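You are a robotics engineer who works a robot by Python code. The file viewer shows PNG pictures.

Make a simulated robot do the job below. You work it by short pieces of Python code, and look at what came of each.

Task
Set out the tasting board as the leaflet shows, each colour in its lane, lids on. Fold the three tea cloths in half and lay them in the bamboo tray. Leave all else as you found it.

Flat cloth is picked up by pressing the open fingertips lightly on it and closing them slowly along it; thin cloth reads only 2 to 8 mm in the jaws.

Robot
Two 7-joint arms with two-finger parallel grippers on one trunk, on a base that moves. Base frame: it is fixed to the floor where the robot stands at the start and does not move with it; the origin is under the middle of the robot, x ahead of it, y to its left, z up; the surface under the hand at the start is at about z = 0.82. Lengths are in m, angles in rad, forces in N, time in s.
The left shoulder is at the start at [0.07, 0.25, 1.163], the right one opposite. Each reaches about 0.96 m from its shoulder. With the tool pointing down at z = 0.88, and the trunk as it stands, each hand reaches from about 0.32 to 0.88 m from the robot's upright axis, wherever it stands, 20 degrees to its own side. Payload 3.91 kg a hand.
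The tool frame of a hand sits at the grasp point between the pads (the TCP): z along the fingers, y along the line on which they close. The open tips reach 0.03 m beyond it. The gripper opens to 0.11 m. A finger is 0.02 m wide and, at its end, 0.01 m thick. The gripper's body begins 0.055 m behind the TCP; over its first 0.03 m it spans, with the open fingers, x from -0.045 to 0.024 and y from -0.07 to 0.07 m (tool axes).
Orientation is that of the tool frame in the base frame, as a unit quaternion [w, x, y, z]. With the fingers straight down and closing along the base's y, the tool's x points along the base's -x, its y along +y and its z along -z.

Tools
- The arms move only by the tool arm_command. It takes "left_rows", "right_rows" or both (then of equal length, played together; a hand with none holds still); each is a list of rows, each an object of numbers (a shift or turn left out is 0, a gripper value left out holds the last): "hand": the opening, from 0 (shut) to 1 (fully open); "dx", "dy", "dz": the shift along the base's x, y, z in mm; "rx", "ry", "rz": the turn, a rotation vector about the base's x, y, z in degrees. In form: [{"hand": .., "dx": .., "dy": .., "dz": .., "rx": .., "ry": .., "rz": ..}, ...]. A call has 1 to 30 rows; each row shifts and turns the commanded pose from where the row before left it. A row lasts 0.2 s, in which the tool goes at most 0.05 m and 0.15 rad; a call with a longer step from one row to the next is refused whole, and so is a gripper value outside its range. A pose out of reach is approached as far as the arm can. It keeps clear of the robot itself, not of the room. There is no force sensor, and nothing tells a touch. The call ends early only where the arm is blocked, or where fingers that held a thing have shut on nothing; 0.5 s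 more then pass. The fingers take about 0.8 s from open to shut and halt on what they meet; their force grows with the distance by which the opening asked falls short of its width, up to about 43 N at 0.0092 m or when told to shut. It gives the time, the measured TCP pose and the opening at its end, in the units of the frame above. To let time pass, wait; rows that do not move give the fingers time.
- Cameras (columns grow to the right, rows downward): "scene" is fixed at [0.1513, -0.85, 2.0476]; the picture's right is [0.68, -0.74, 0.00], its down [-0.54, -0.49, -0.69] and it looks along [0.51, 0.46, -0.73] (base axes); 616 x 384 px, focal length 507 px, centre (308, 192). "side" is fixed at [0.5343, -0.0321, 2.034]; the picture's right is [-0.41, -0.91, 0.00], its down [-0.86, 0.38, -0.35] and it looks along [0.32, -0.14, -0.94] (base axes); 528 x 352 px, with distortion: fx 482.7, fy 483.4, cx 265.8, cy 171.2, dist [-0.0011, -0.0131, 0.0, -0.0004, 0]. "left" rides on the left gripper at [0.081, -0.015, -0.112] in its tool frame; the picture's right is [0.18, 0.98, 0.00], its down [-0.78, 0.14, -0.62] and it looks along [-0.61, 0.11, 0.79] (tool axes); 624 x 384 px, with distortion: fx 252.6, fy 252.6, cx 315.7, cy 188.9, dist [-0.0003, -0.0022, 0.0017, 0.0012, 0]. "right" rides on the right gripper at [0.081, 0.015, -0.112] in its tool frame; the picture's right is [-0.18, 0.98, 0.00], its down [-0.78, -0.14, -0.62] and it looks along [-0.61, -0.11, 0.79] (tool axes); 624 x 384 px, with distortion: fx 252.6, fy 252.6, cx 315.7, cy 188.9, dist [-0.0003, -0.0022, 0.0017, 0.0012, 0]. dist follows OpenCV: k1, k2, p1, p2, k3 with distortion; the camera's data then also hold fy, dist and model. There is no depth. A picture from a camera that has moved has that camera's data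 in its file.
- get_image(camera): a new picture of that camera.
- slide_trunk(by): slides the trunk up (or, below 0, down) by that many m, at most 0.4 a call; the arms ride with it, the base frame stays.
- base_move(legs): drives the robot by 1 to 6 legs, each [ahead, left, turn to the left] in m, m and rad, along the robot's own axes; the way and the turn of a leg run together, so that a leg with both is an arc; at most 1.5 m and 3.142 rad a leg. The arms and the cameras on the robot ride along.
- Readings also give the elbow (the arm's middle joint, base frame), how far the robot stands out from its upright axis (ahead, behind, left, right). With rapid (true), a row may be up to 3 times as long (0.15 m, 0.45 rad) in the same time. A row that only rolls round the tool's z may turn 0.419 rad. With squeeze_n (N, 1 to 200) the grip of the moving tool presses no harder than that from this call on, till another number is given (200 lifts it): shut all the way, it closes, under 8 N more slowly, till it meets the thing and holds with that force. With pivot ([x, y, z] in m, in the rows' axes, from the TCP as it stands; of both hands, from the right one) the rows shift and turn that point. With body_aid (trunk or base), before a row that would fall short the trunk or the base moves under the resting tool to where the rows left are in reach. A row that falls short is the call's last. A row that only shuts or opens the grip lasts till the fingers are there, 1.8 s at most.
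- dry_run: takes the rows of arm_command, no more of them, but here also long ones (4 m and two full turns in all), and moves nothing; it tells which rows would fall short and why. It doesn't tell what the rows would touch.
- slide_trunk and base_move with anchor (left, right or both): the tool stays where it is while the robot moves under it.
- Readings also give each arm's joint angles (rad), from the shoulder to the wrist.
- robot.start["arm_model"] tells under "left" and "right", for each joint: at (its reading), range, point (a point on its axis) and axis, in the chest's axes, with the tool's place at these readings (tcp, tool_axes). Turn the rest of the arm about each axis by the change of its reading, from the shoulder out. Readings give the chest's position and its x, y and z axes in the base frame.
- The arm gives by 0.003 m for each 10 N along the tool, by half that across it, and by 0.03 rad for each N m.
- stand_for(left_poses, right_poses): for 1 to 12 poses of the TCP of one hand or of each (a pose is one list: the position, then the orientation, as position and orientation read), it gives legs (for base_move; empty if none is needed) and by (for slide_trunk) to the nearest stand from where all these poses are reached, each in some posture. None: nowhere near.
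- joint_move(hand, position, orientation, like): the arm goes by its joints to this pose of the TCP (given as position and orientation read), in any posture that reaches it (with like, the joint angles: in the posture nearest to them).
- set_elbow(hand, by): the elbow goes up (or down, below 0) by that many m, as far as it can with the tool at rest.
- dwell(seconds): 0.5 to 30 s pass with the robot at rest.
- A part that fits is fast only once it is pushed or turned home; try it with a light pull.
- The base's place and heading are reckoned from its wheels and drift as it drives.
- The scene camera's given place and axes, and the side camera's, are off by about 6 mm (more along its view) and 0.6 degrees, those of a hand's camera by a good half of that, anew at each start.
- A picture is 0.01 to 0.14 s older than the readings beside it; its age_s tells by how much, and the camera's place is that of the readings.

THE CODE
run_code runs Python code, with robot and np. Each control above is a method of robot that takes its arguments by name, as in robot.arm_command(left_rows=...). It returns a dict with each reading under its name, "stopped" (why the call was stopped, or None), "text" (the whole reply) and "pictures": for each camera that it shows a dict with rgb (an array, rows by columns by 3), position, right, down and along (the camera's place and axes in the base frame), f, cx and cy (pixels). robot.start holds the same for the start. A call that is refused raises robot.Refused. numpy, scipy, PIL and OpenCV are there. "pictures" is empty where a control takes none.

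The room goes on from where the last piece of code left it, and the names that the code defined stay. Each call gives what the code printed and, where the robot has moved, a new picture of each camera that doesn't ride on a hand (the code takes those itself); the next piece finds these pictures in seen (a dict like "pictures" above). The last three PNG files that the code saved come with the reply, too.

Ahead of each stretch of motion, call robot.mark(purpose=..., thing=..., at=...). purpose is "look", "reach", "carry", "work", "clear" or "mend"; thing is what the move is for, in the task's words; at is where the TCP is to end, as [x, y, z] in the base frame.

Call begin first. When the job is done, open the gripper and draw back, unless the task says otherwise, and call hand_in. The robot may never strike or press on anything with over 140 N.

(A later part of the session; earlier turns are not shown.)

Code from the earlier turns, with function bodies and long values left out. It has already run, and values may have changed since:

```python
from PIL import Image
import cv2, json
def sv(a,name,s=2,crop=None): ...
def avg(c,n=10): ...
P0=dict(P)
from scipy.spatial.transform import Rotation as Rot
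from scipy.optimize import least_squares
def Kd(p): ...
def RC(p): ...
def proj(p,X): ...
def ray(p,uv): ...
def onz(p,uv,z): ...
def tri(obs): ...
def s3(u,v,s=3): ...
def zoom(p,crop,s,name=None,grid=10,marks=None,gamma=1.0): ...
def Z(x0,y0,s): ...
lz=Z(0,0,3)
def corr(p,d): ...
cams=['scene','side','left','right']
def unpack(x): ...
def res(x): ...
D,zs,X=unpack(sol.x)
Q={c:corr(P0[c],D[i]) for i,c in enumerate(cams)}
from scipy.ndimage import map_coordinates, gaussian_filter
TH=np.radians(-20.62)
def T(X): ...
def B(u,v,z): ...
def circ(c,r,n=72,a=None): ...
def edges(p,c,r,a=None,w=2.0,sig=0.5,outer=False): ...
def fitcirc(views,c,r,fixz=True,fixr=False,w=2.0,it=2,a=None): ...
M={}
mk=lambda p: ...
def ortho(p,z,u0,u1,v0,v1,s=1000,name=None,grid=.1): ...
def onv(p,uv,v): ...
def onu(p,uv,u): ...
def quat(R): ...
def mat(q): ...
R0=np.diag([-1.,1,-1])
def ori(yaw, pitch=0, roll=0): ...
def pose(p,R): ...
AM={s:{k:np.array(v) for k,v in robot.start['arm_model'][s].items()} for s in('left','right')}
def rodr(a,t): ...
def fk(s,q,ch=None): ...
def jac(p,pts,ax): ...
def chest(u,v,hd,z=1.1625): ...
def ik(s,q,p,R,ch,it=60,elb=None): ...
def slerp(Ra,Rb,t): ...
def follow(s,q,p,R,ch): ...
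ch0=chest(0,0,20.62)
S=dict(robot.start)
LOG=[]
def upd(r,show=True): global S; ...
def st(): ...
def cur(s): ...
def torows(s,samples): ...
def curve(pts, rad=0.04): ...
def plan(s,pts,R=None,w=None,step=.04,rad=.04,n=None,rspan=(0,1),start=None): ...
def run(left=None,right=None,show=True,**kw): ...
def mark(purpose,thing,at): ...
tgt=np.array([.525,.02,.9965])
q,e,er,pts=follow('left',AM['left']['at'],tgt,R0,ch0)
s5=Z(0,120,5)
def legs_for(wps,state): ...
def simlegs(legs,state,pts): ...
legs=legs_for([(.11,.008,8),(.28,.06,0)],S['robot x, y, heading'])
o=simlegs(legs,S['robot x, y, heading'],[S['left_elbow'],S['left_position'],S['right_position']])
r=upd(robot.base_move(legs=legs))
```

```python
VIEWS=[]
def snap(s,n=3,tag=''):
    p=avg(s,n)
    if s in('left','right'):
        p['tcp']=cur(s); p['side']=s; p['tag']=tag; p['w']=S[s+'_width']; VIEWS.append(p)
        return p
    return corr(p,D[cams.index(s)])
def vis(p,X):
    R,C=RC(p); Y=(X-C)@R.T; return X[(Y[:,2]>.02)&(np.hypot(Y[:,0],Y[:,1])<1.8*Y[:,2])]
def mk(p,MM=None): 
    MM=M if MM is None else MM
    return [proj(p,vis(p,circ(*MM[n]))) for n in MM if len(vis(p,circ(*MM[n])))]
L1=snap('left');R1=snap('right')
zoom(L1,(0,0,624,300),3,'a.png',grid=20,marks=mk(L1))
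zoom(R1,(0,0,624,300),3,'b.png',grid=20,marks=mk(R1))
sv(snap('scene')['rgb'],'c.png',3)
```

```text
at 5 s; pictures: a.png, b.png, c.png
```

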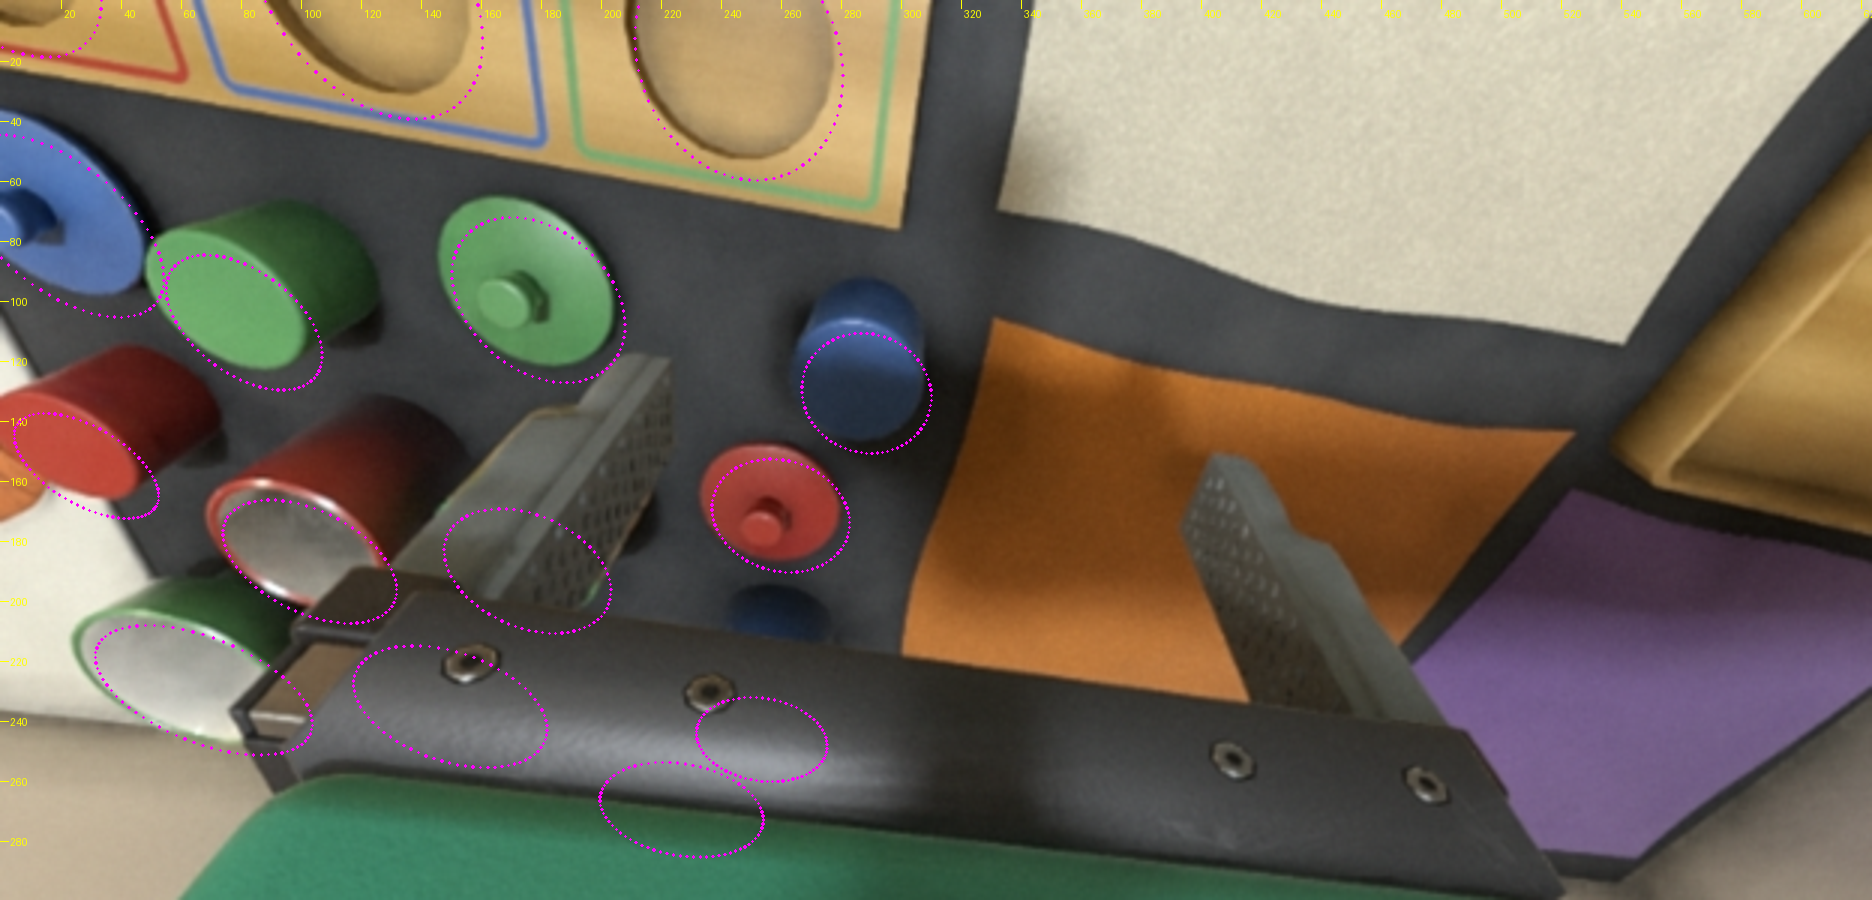

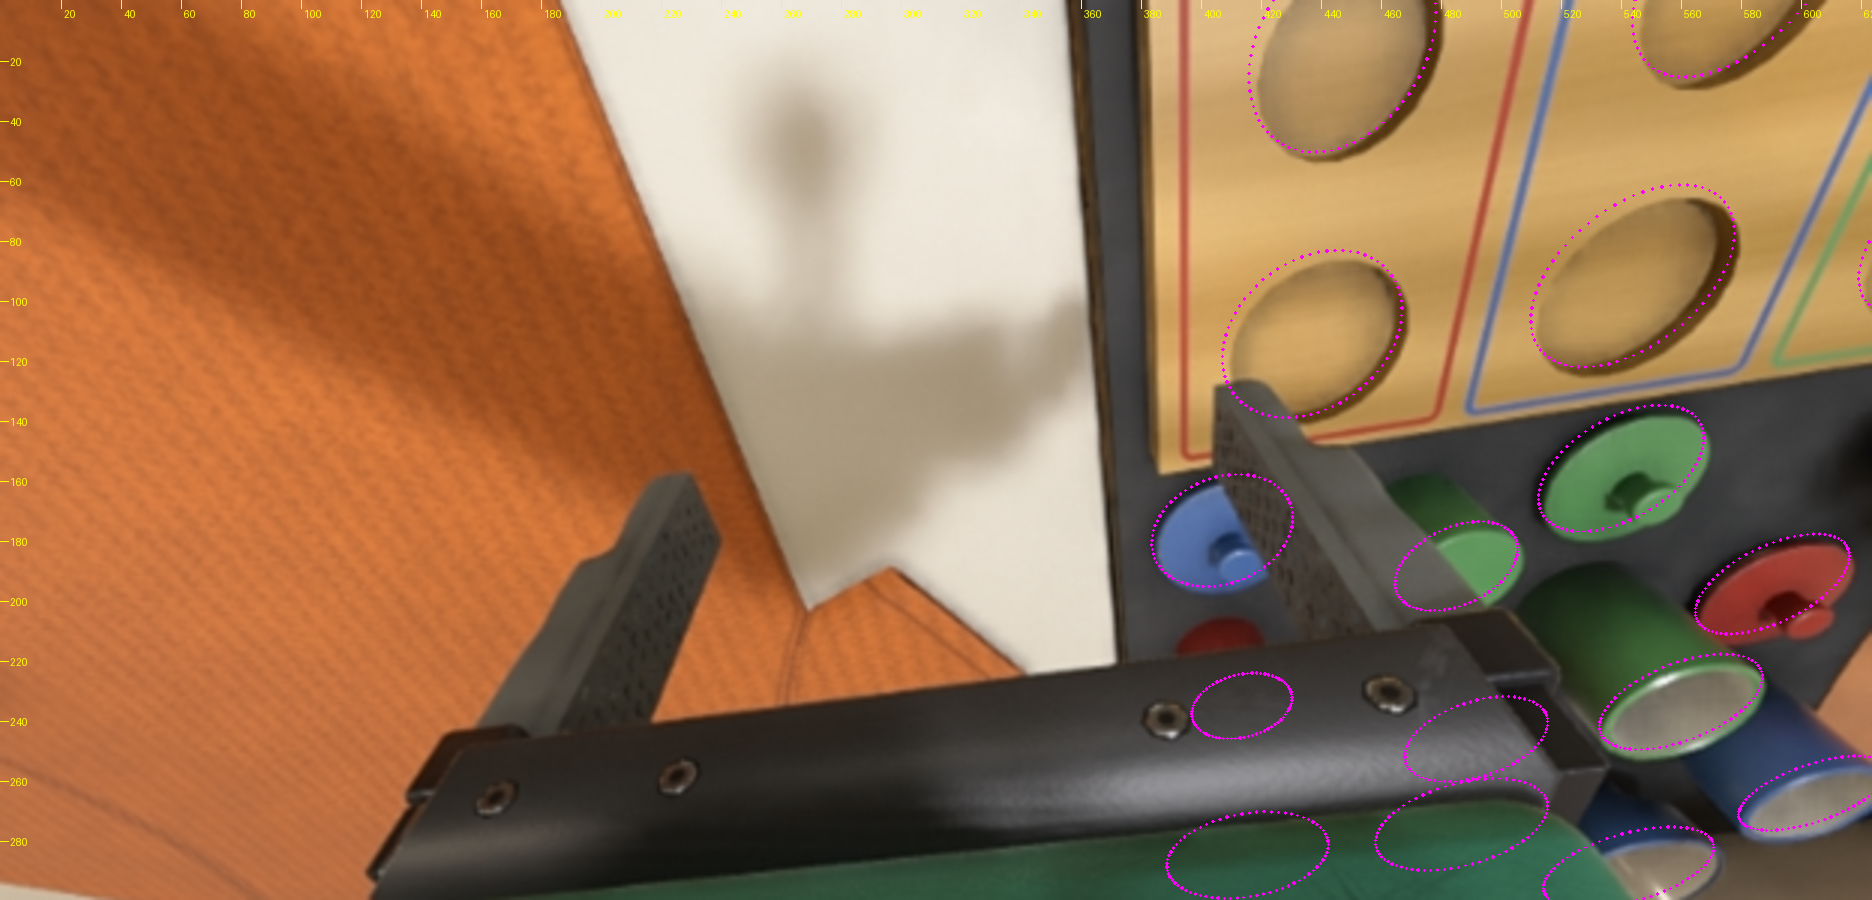

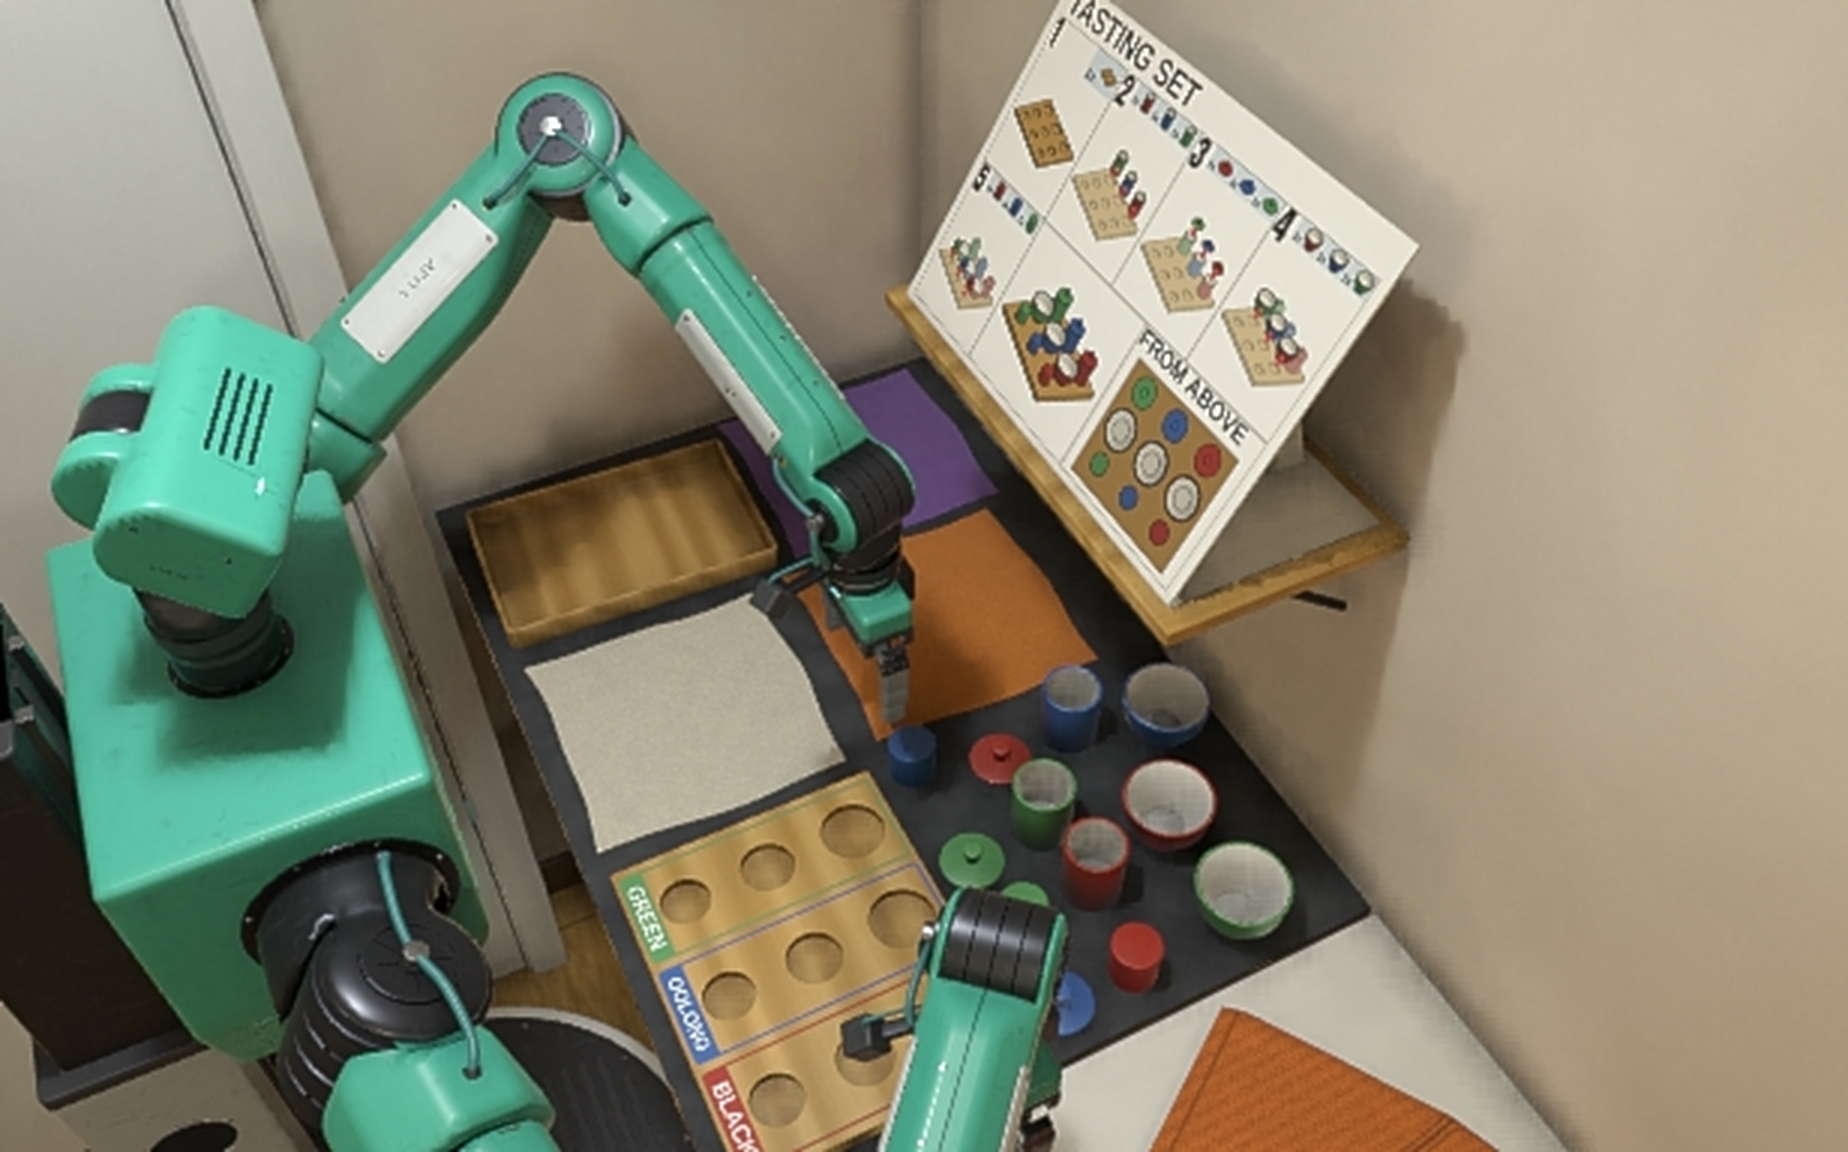

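```python
def toolcam(p):
    t,Rt=p['tcp']; R,C=RC(p); q=dict(p); q['right'],q['down'],q['along']=R@Rt; q['position']=(C-t)@Rt; return q
for nm,p in (('a.png',R1),('b.png',L1)):
    q=toolcam(p); print(q['position'],q['right'],q['down'],q['along'])
    m=[]
    for sy in(-1,1):
        for sx in (-1,1):
            m.append(proj(q,[[sx*.01,sy*.055,z] for z in np.arange(.03,-.03,-.005)]))
            m.append((proj(q,[[sx*.01,sy*.065,.03]]),(0,255,255)))
    a=zoom(p,(160,100,260,250),7,marks=m,gamma=.7); b=zoom(p,(380,100,480,250),7,marks=m,gamma=.7)
    Image.fromarray(np.hstack([np.array(a),np.array(b)])).save(nm)
```

```text
[ 0.081   0.0145 -0.1128] [-0.1797  0.9837  0.0001] [-0.7757 -0.1417 -0.615 ] [-0.605  -0.1106  0.7885]
[ 0.0803 -0.0139 -0.1116] [ 0.1794  0.9838 -0.0002] [-0.7758  0.1413 -0.6149] [-0.6049  0.1105  0.7886]
at 5 s; pictures: a.png, b.png
```

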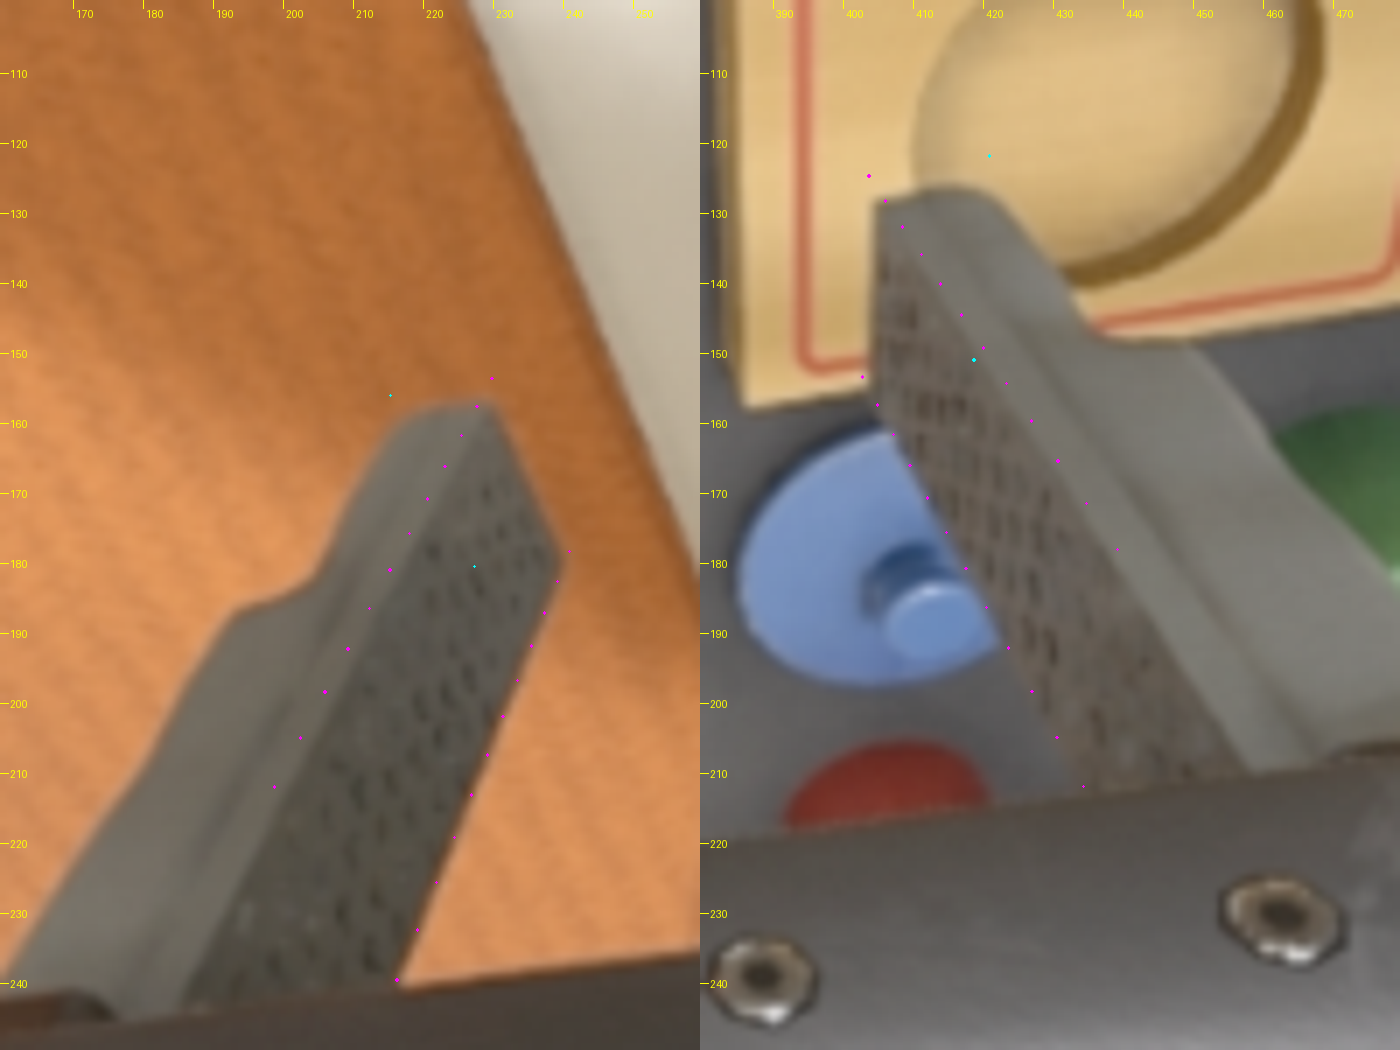

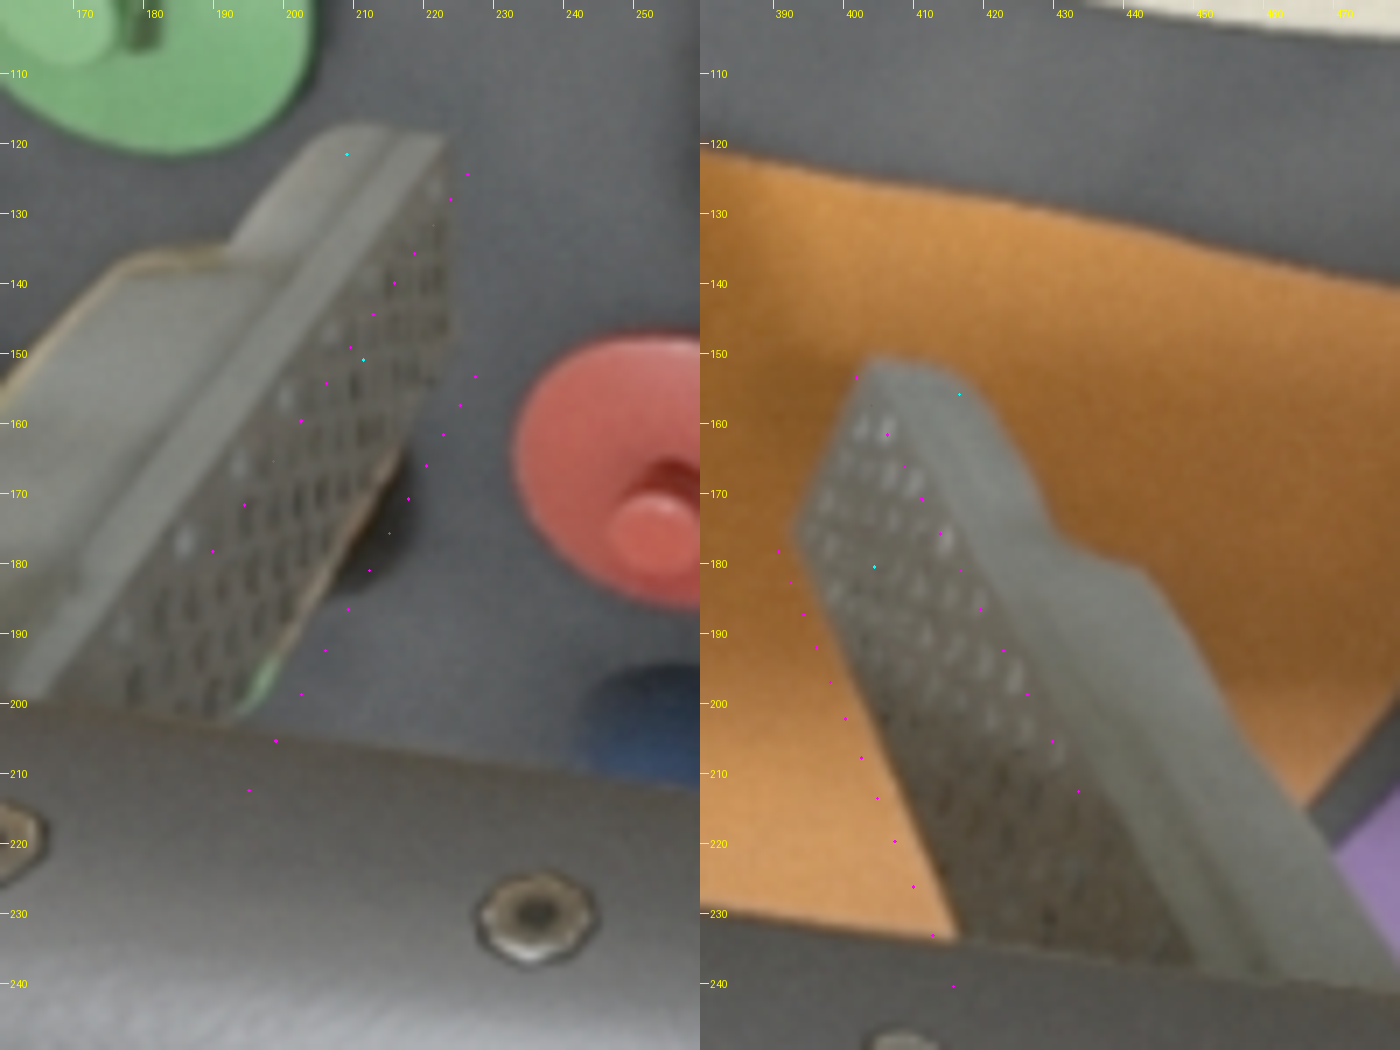

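```python
za=Z(160,100,7); zb=Z(380,100,7)
TIP={'right':[za(495,402),za(566,562),zb(176,202),zb(168,393)],'left':[za(447,136),za(456,341),zb(166,356),zb(90,532)]}
TP=np.array([[.01,-.055,.03],[-.01,-.055,.03],[.01,.055,.03],[-.01,.055,.03]])
HE={}
for s,p in(('right',R1),('left',L1)):
    q=toolcam(p)
    f=lambda d:np.r_[((proj(corr(q,d),TP)-TIP[s])/.4).ravel(),d[:3]/.004,d[3:]/np.radians(.3)]
    so=least_squares(f,np.zeros(6),x_scale=.001); HE[s]=corr(q,so.x); print(s,so.x[:3]*1000,np.degrees(so.x[3:]),(so.fun[:8]*.4).round(1))
def camat(p,t,Rt):
    h=HE[p['side']]; R,C=RC(h); q=dict(p); q['right'],q['down'],q['along']=R@Rt.T; q['position']=t+Rt@C; return q
def gmask(p,extra=None):
    h=HE[p['side']]; m=np.ones((384,624),np.uint8); w=p['w']/2
    def hull(X): cv2.fillConvexPoly(m,cv2.convexHull(proj(h,np.array(X)).round().astype(np.int32)),0)
    for sg in(-1,1):
        hull([[x,sg*(w+y),z] for x in(-.011,.011) for y in(-.001,.011) for z in(.031,0)])
        hull([[x,sg*(w+y),z] for x in(-.012,.012) for y in(-.001,.021) for z in(.012,-.055)])
        hull([[x,sg*(w+y),z] for x in(-.014,.014) for y in(-.001,.024) for z in(-.035,-.06)])
    poly={'right':[(122,290),(150,240),(485,203),(535,250),(624,384),(60,384)],'left':[(75,235),(137,193),(492,238),(524,295),(600,384),(0,384),(0,370),(82,268)]}[p['side']]
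    cv2.fillPoly(m,[np.array(poly,np.int32)],0)
    if extra is not None:
        for X in extra: hull(X)
    m[:2]=0;m[:,:2]=0;m[:,-2:]=0
    return cv2.erode(m,np.ones((5,5),np.uint8))
def inmask(m,uv):
    i=np.round(uv).astype(int); ok=(i[:,0]>=0)&(i[:,0]<m.shape[1])&(i[:,1]>=0)&(i[:,1]<m.shape[0]); o=np.zeros(len(uv),bool); o[ok]=m[i[ok,1],i[ok,0]]>0; return o
def prep(p):
    if 'gx' not in p:
        im=np.log(gaussian_filter(p['rgb'].astype(float),(.7,.7,0))+25)
        p['gy'],p['gx']=np.gradient(im,axis=(0,1))
def gdir(p,uv,n):
    sh=uv.shape[:-1]; u=np.ascontiguousarray(uv.reshape(-1,2)); nn=np.broadcast_to(n,uv.shape).reshape(-1,2)
    g=[map_coordinates(p['gx'][...,k],[u[:,1],u[:,0]],order=1)*nn[:,0]+map_coordinates(p['gy'][...,k],[u[:,1],u[:,0]],order=1)*nn[:,1] for k in range(3)]
    return np.linalg.norm(g,axis=0).reshape(sh)
def samples(q,m,circs,n=60):
    X=[];X2=[];I=[]
    for k,cr in enumerate(circs):
        a=np.linspace(0,2*np.pi,n,endpoint=False) if len(cr)<3 else cr[2]
        X.append(circ(cr[0],cr[1],a=a)); X2.append(circ(cr[0],cr[1],a=a+.01)); I+=[k]*len(a)
    X=np.vstack(X);X2=np.vstack(X2);I=np.array(I); R,C=RC(q); Y=(X-C)@R.T; ok=(Y[:,2]>.02)&(np.hypot(Y[:,0],Y[:,1])<1.8*Y[:,2])
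    X,X2,I=X[ok],X2[ok],I[ok]; uv=proj(q,X); t=proj(q,X2)-uv; nn=np.c_[t[:,1],-t[:,0]]; nn/=np.linalg.norm(nn,axis=1)[:,None]
    ok=inmask(m,uv); return X[ok],uv[ok],nn[ok],I[ok]
def peak(p,uv,nn,w):
    s=np.arange(-w-.2,w+.21,.2); g=gdir(p,uv[:,None]+s[None,:,None]*nn[:,None],nn[:,None]); k=g.argmax(1); ok=(k>0)&(k<len(s)-1)&(g.max(1)>.025)
    k=np.clip(k,1,len(s)-2); i=np.arange(len(k)); a,b,c=g[i,k-1],g[i,k],g[i,k+1]; off=np.clip(.5*(a-c)/np.minimum(a-2*b+c,-1e-9),-1,1)*.2
    return uv+(s[k]+off)[:,None]*nn,ok
def locate(p,names,d0=None,rng=.008,extra=None,rot=.35,out=None,zsig=.004):
    # true tool pose in the map = told pose + d
    prep(p); t,Rt=p['tcp']; m=gmask(p,extra); d=np.zeros(6)
    if d0 is not None: d[:len(d0)]=d0
    dz0=d[2]
    cam=lambda d:camat(p,t+d[:3],Rot.from_rotvec(d[3:]).as_matrix()@Rt)
    circs=[M[n] if isinstance(n,str) else n for n in names]
    if rng:
        X,uv,nn,I=samples(cam(d),m,circs); best=-1; q=cam(d)
        for dx in np.arange(-rng,rng+1e-6,.001):
            for dy in np.arange(-rng,rng+1e-6,.001):
                for dz in(-.003,0,.003):
                    sc=np.minimum(gdir(p,proj(q,X-[dx,dy,dz]),nn),.12).sum()
                    if sc>best: best,bd=sc,(dx,dy,dz)
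        d[:3]+=bd
    for w in(2.5,1.6,1.4):
        X,uv,nn,I=samples(cam(d),m,circs); e,ok=peak(p,uv,nn,w); X,e,nn,I=X[ok],e[ok],nn[ok],I[ok]
        f=lambda d:np.r_[((proj(cam(d),X)-e)*nn).sum(1)/.5,3*d[3:]/np.radians(rot),3*(d[2]-dz0)/zsig]
        so=least_squares(f,d,x_scale=.001,loss='soft_l1'); d=so.x
    p['d']=d; q=cam(d); r=so.fun[:-4]*.5
    print('locate: told->map shift uvz mm',(T(d[:3])*1000).round(1),'rot',np.degrees(T(d[3:])).round(2),'n',len(r),'med',np.median(np.abs(r)).round(2))
    if out: zoom(p,(0,0,624,280),3,out,grid=20,marks=[proj(q,X),(e,(0,255,255))])
    return q
for n in('lidR','lidG','lidB'): M[n]=(np.r_[M[n][0][:2],.8323],.030)
wells=['Gb','Bb','Rb','Gm','Bm','Rm','Gf','Bf','Rf']
qR=locate(R1,wells+['lidR','lidG','lidB','tinG','cupG'],out='a.png')
qL=locate(L1,wells+['lidR','lidG','lidB','tinG','tinB','tinR'],out='b.png',rng=.01)
for s in('right','left'):
    p=dict(P0[s]); p['side']=s; p['w']=.11; p['tcp']=(np.array(robot.start[s+'_position']),mat(robot.start[s+'_orientation'])); locate(p,wells+['tinB'])
```

```text
right [ 1.6098 -0.2038  1.8015] [ 0.0361 -0.1709 -0.1427] [-0.3 -0.8  0.6  0.9 -0.2 -0.6 -0.1  0.7]
left [-3.6865  1.2043  2.117 ] [ 0.2186 -0.1196 -0.2804] [ 0.1 -0.3 -0.   0.6  0.4 -0.5 -0.5  0.2]
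locate: told->map shift uvz mm [-0.9 -1.6  2.2] rot [-0.29  0.53  0.07] n 329 med 0.27
locate: told->map shift uvz mm [0.5 2.8 2.7] rot [0.1  0.15 0.34] n 369 med 0.27
locate: told->map shift uvz mm [-2.6 -5.2  1.4] rot [-0.07  0.08  0.28] n 227 med 0.21
locate: told->map shift uvz mm [-1.5  2.4  3.3] rot [-0.21  0.2   0.08] n 125 med 0.19
at 5 s; pictures: a.png, b.png
```

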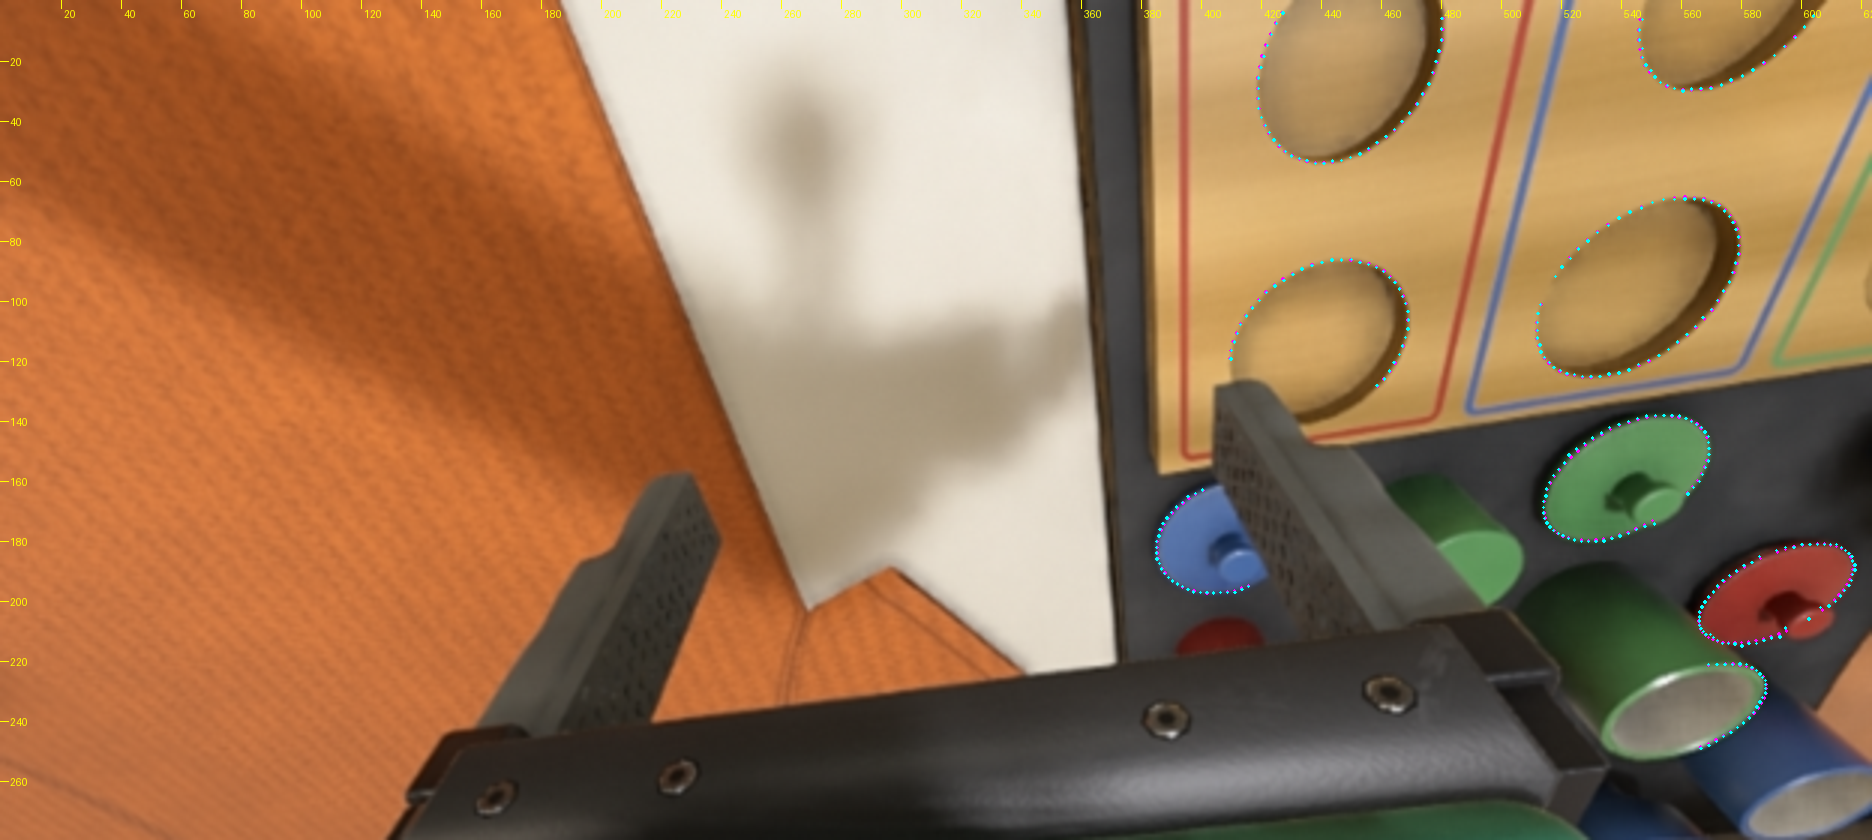

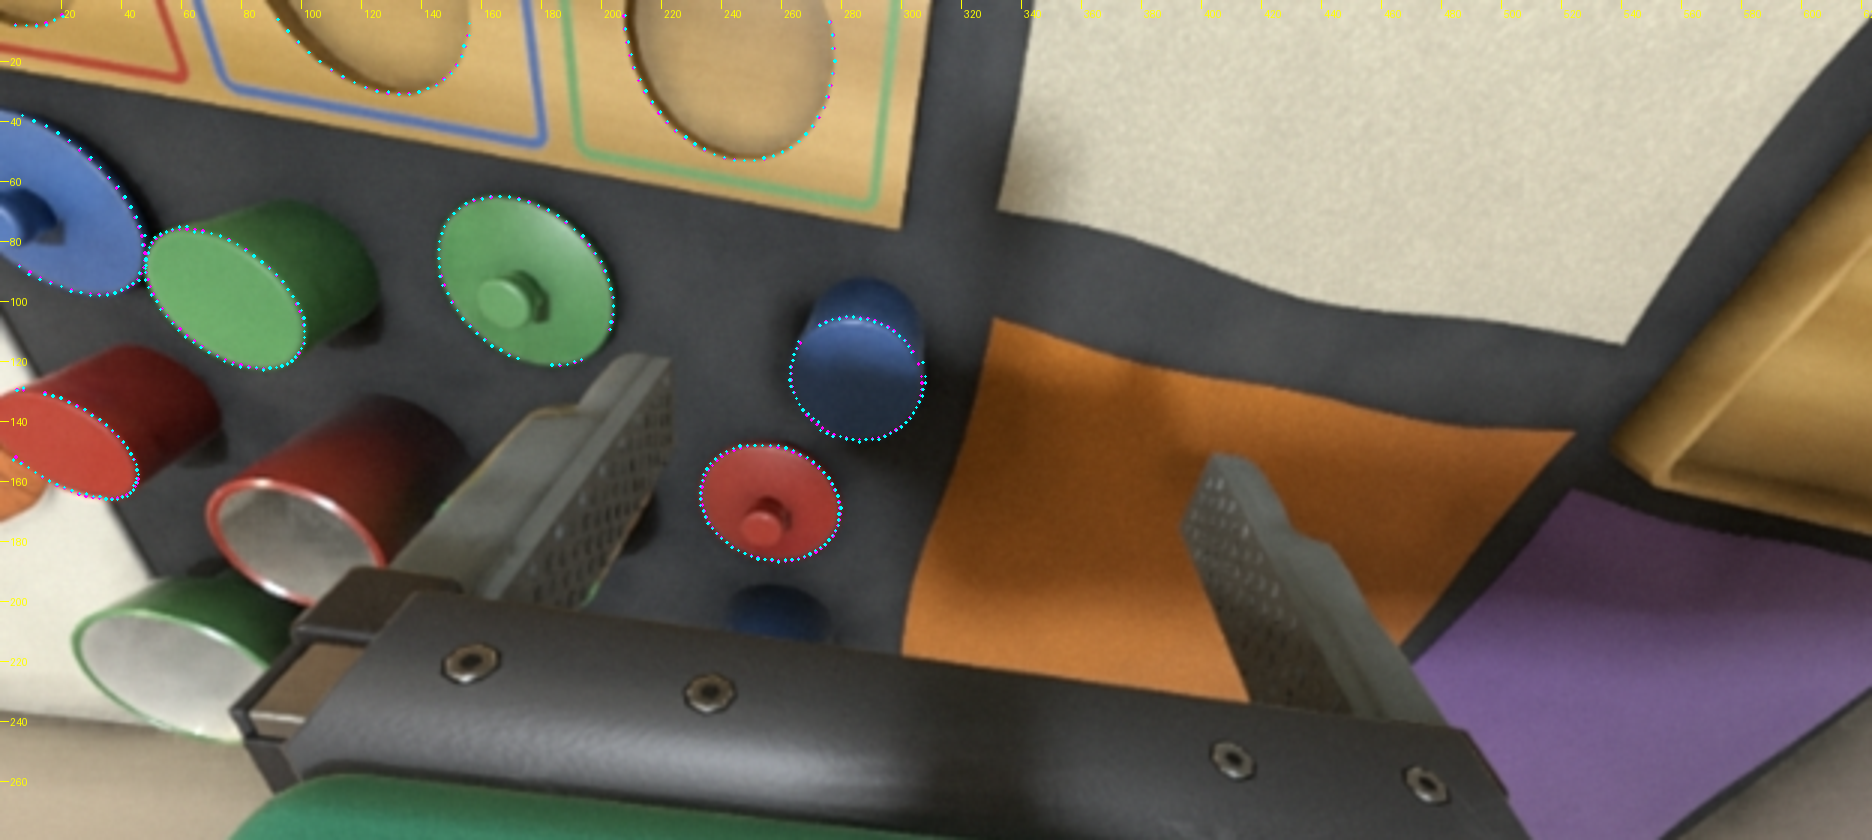

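```python
def CH(): return np.array(S['chest axes']).T,np.array(S['chest position'])
def armpts(s): return fk(s,np.array(S[s+'_joint angles']),CH())
def ring(c,a,r,n=50):
    b=np.cross(a,[.3,.2,1]); b/=np.linalg.norm(b); d=np.cross(a,b); t=np.linspace(0,2*np.pi,n)
    return c+r*(np.outer(np.cos(t),b)+np.outer(np.sin(t),d))
sc_=snap('scene'); sd_=snap('side')
for nm,p,crop in(('a.png',sc_,(140,10,380,384)),('b.png',sd_,(40,130,528,300))):
    m=[]
    for s in('left','right'):
        pp,RR,pts,ax=armpts(s)
        for o in(-.035,.035): m+=[proj(p,ring(pts[5]+o*ax[5],ax[5],.045)),(proj(p,ring(pts[3]+o*1.3*ax[3],ax[3],.055)),(0,0,255))]
    for z in(1.232,1.212): m.append((proj(p,[B(.925,v,z) for v in np.arange(-.186,.272,.01)]+[B(u,-.186,z) for u in np.arange(.925,1.14,.01)]),(255,0,0)))
    zoom(p,crop,4 if nm=='a.png' else 3,nm,grid=20,marks=m)
m=[(proj(sc_,[B(.925,v,z) for v in np.arange(-.186,.272,.01)]+[B(u,-.186,z) for u in np.arange(.925,1.14,.01)]),(255,0,0)) for z in(1.232,1.212)]
zoom(sc_,(360,130,490,240),8,'c.png',marks=m)
for tg in[(.78,.24,.99),(.76,.24,.99),(.8,.27,.99)]:
    q,e,er,pts=follow('left',S['left_joint angles'],B(*tg),ori(0),CH()); print(tg,q.round(2),T(pts[3]).round(3))
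```

```text
(0.78, 0.24, 0.99) [ 2.26  0.6  -2.39  2.05 -1.19  1.02 -2.02] [0.623 0.519 1.366]
(0.76, 0.24, 0.99) [ 2.28  0.61 -2.4   2.11 -1.2   1.01 -1.98] [0.616 0.523 1.371]
(0.8, 0.27, 0.99) [ 2.25  0.66 -2.4   2.   -1.19  1.05 -2.12] [0.615 0.538 1.356]
at 5 s; pictures: a.png, b.png, c.png
```

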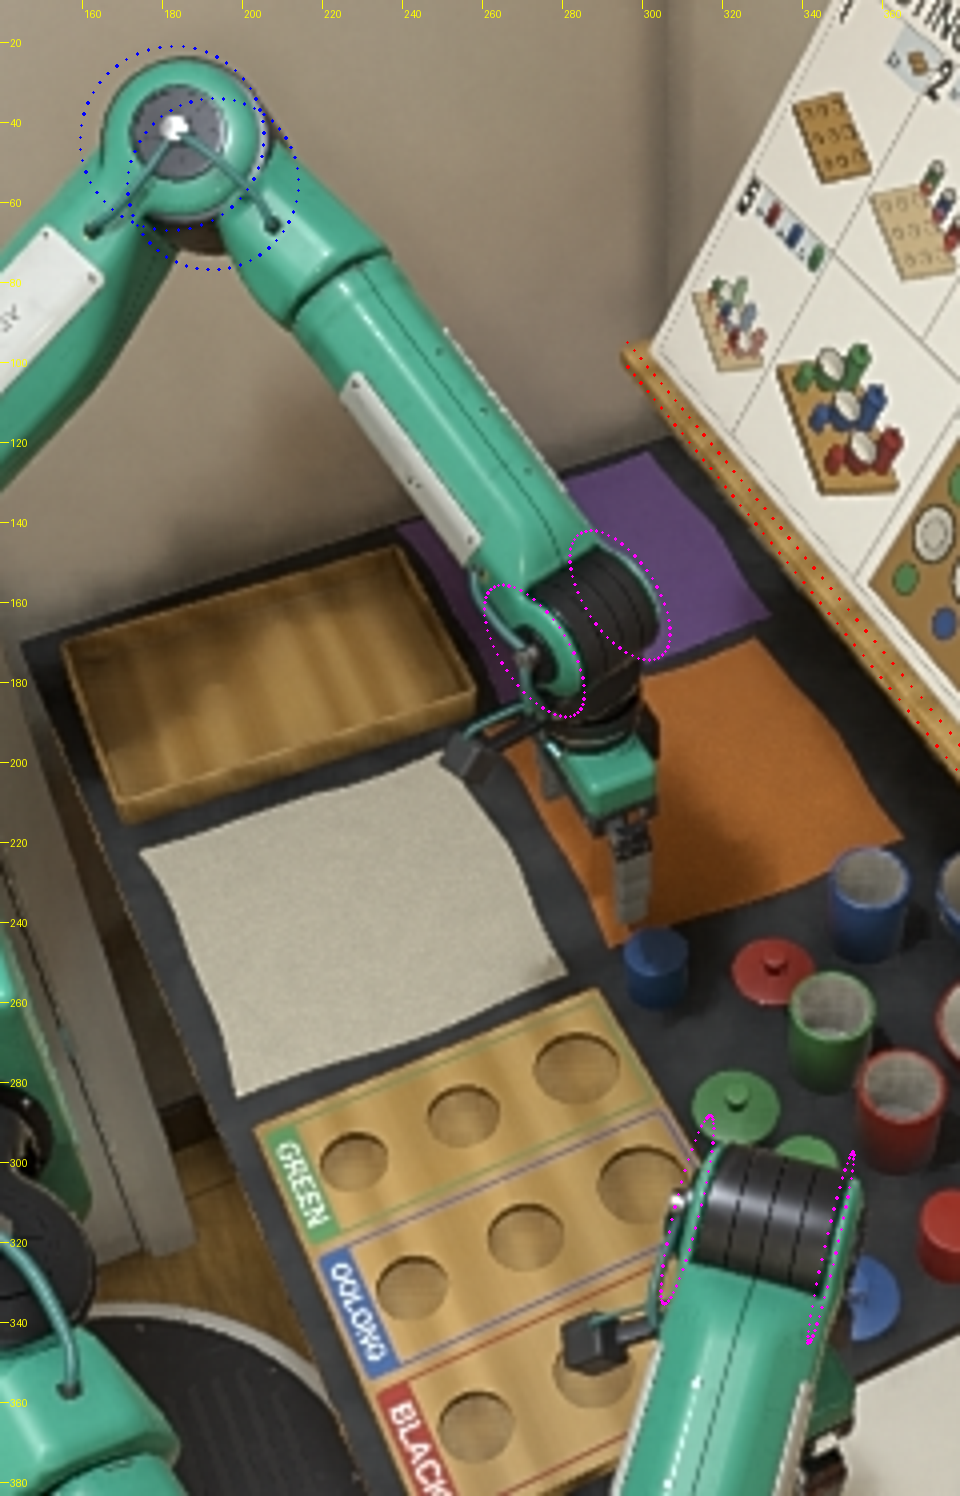

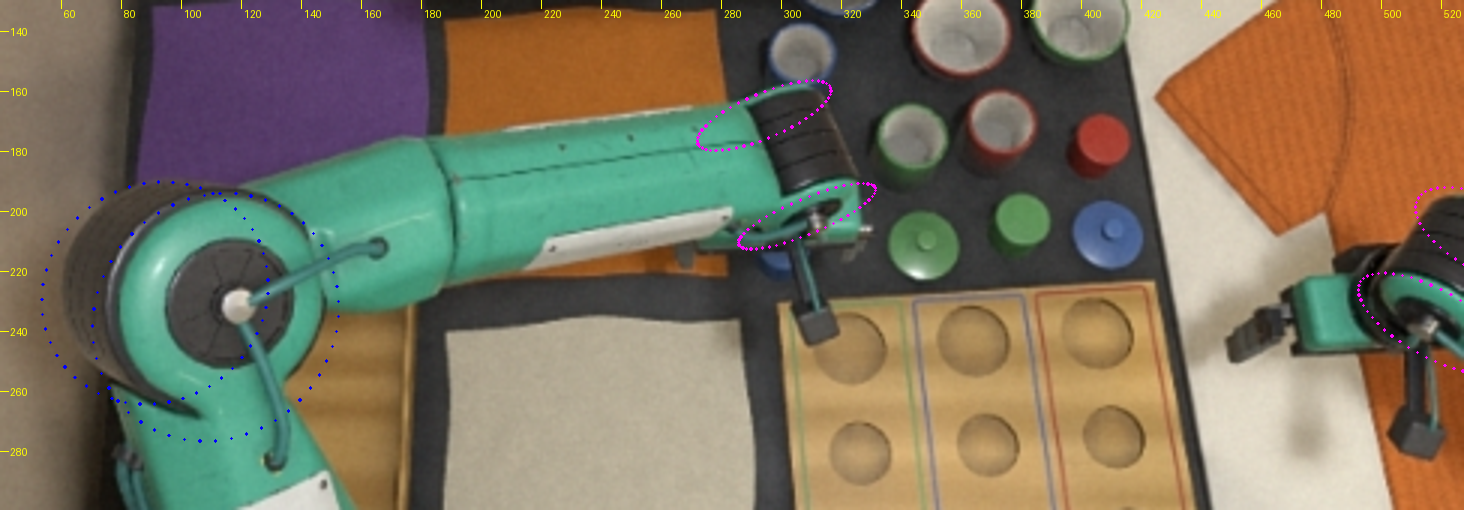

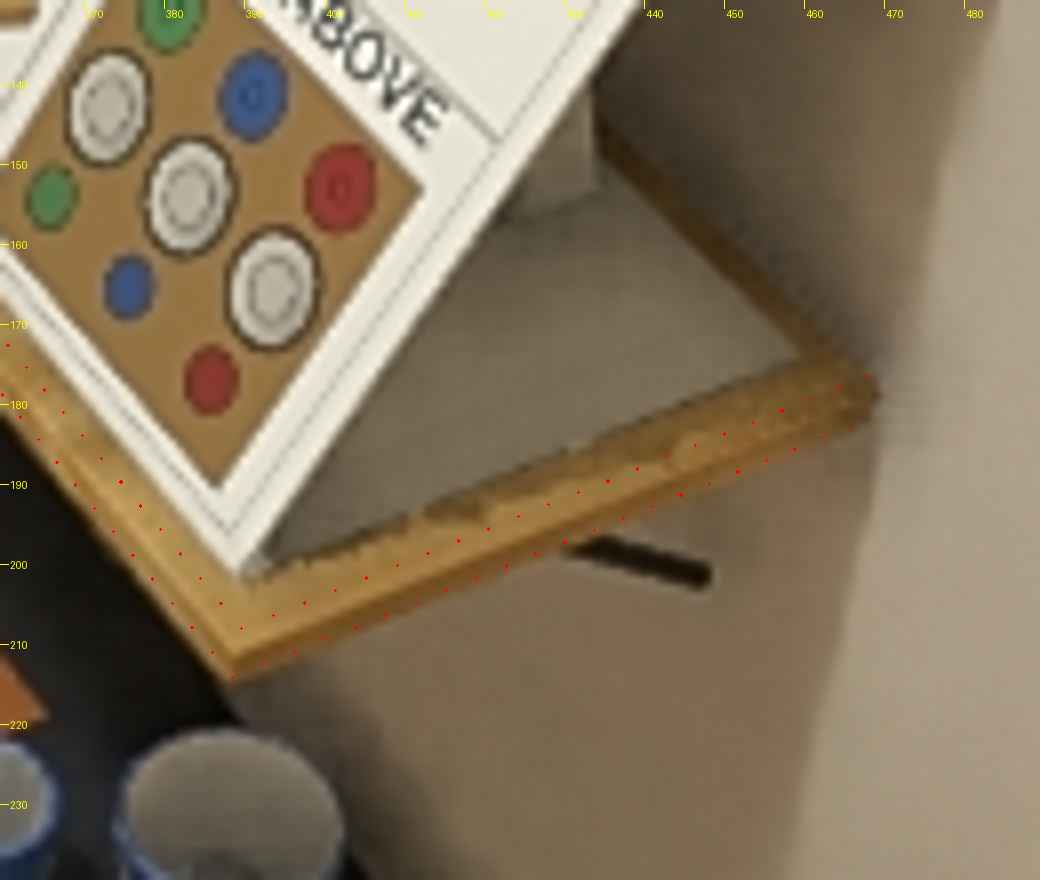

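```python
s8=Z(360,130,8)
for v in(-.15,-.135,-.12,-.1): print(v,onv(Q['scene'],[s8(705,576),s8(590,545)],v).round(3).tolist())
# is the strut seen by any hand picture?
for nm,p in(('a.png',P0['left']),('b.png',L1),('c.png',R1)): sv(p['rgb'],nm,2)
```

```text
-0.15 [[1.137, -0.15, 1.112], [1.084, -0.15, 1.152]]
-0.135 [[1.155, -0.135, 1.088], [1.1, -0.135, 1.129]]
-0.12 [[1.172, -0.12, 1.065], [1.117, -0.12, 1.107]]
-0.1 [[1.196, -0.1, 1.034], [1.138, -0.1, 1.077]]
at 5 s; pictures: a.png, b.png, c.png
```

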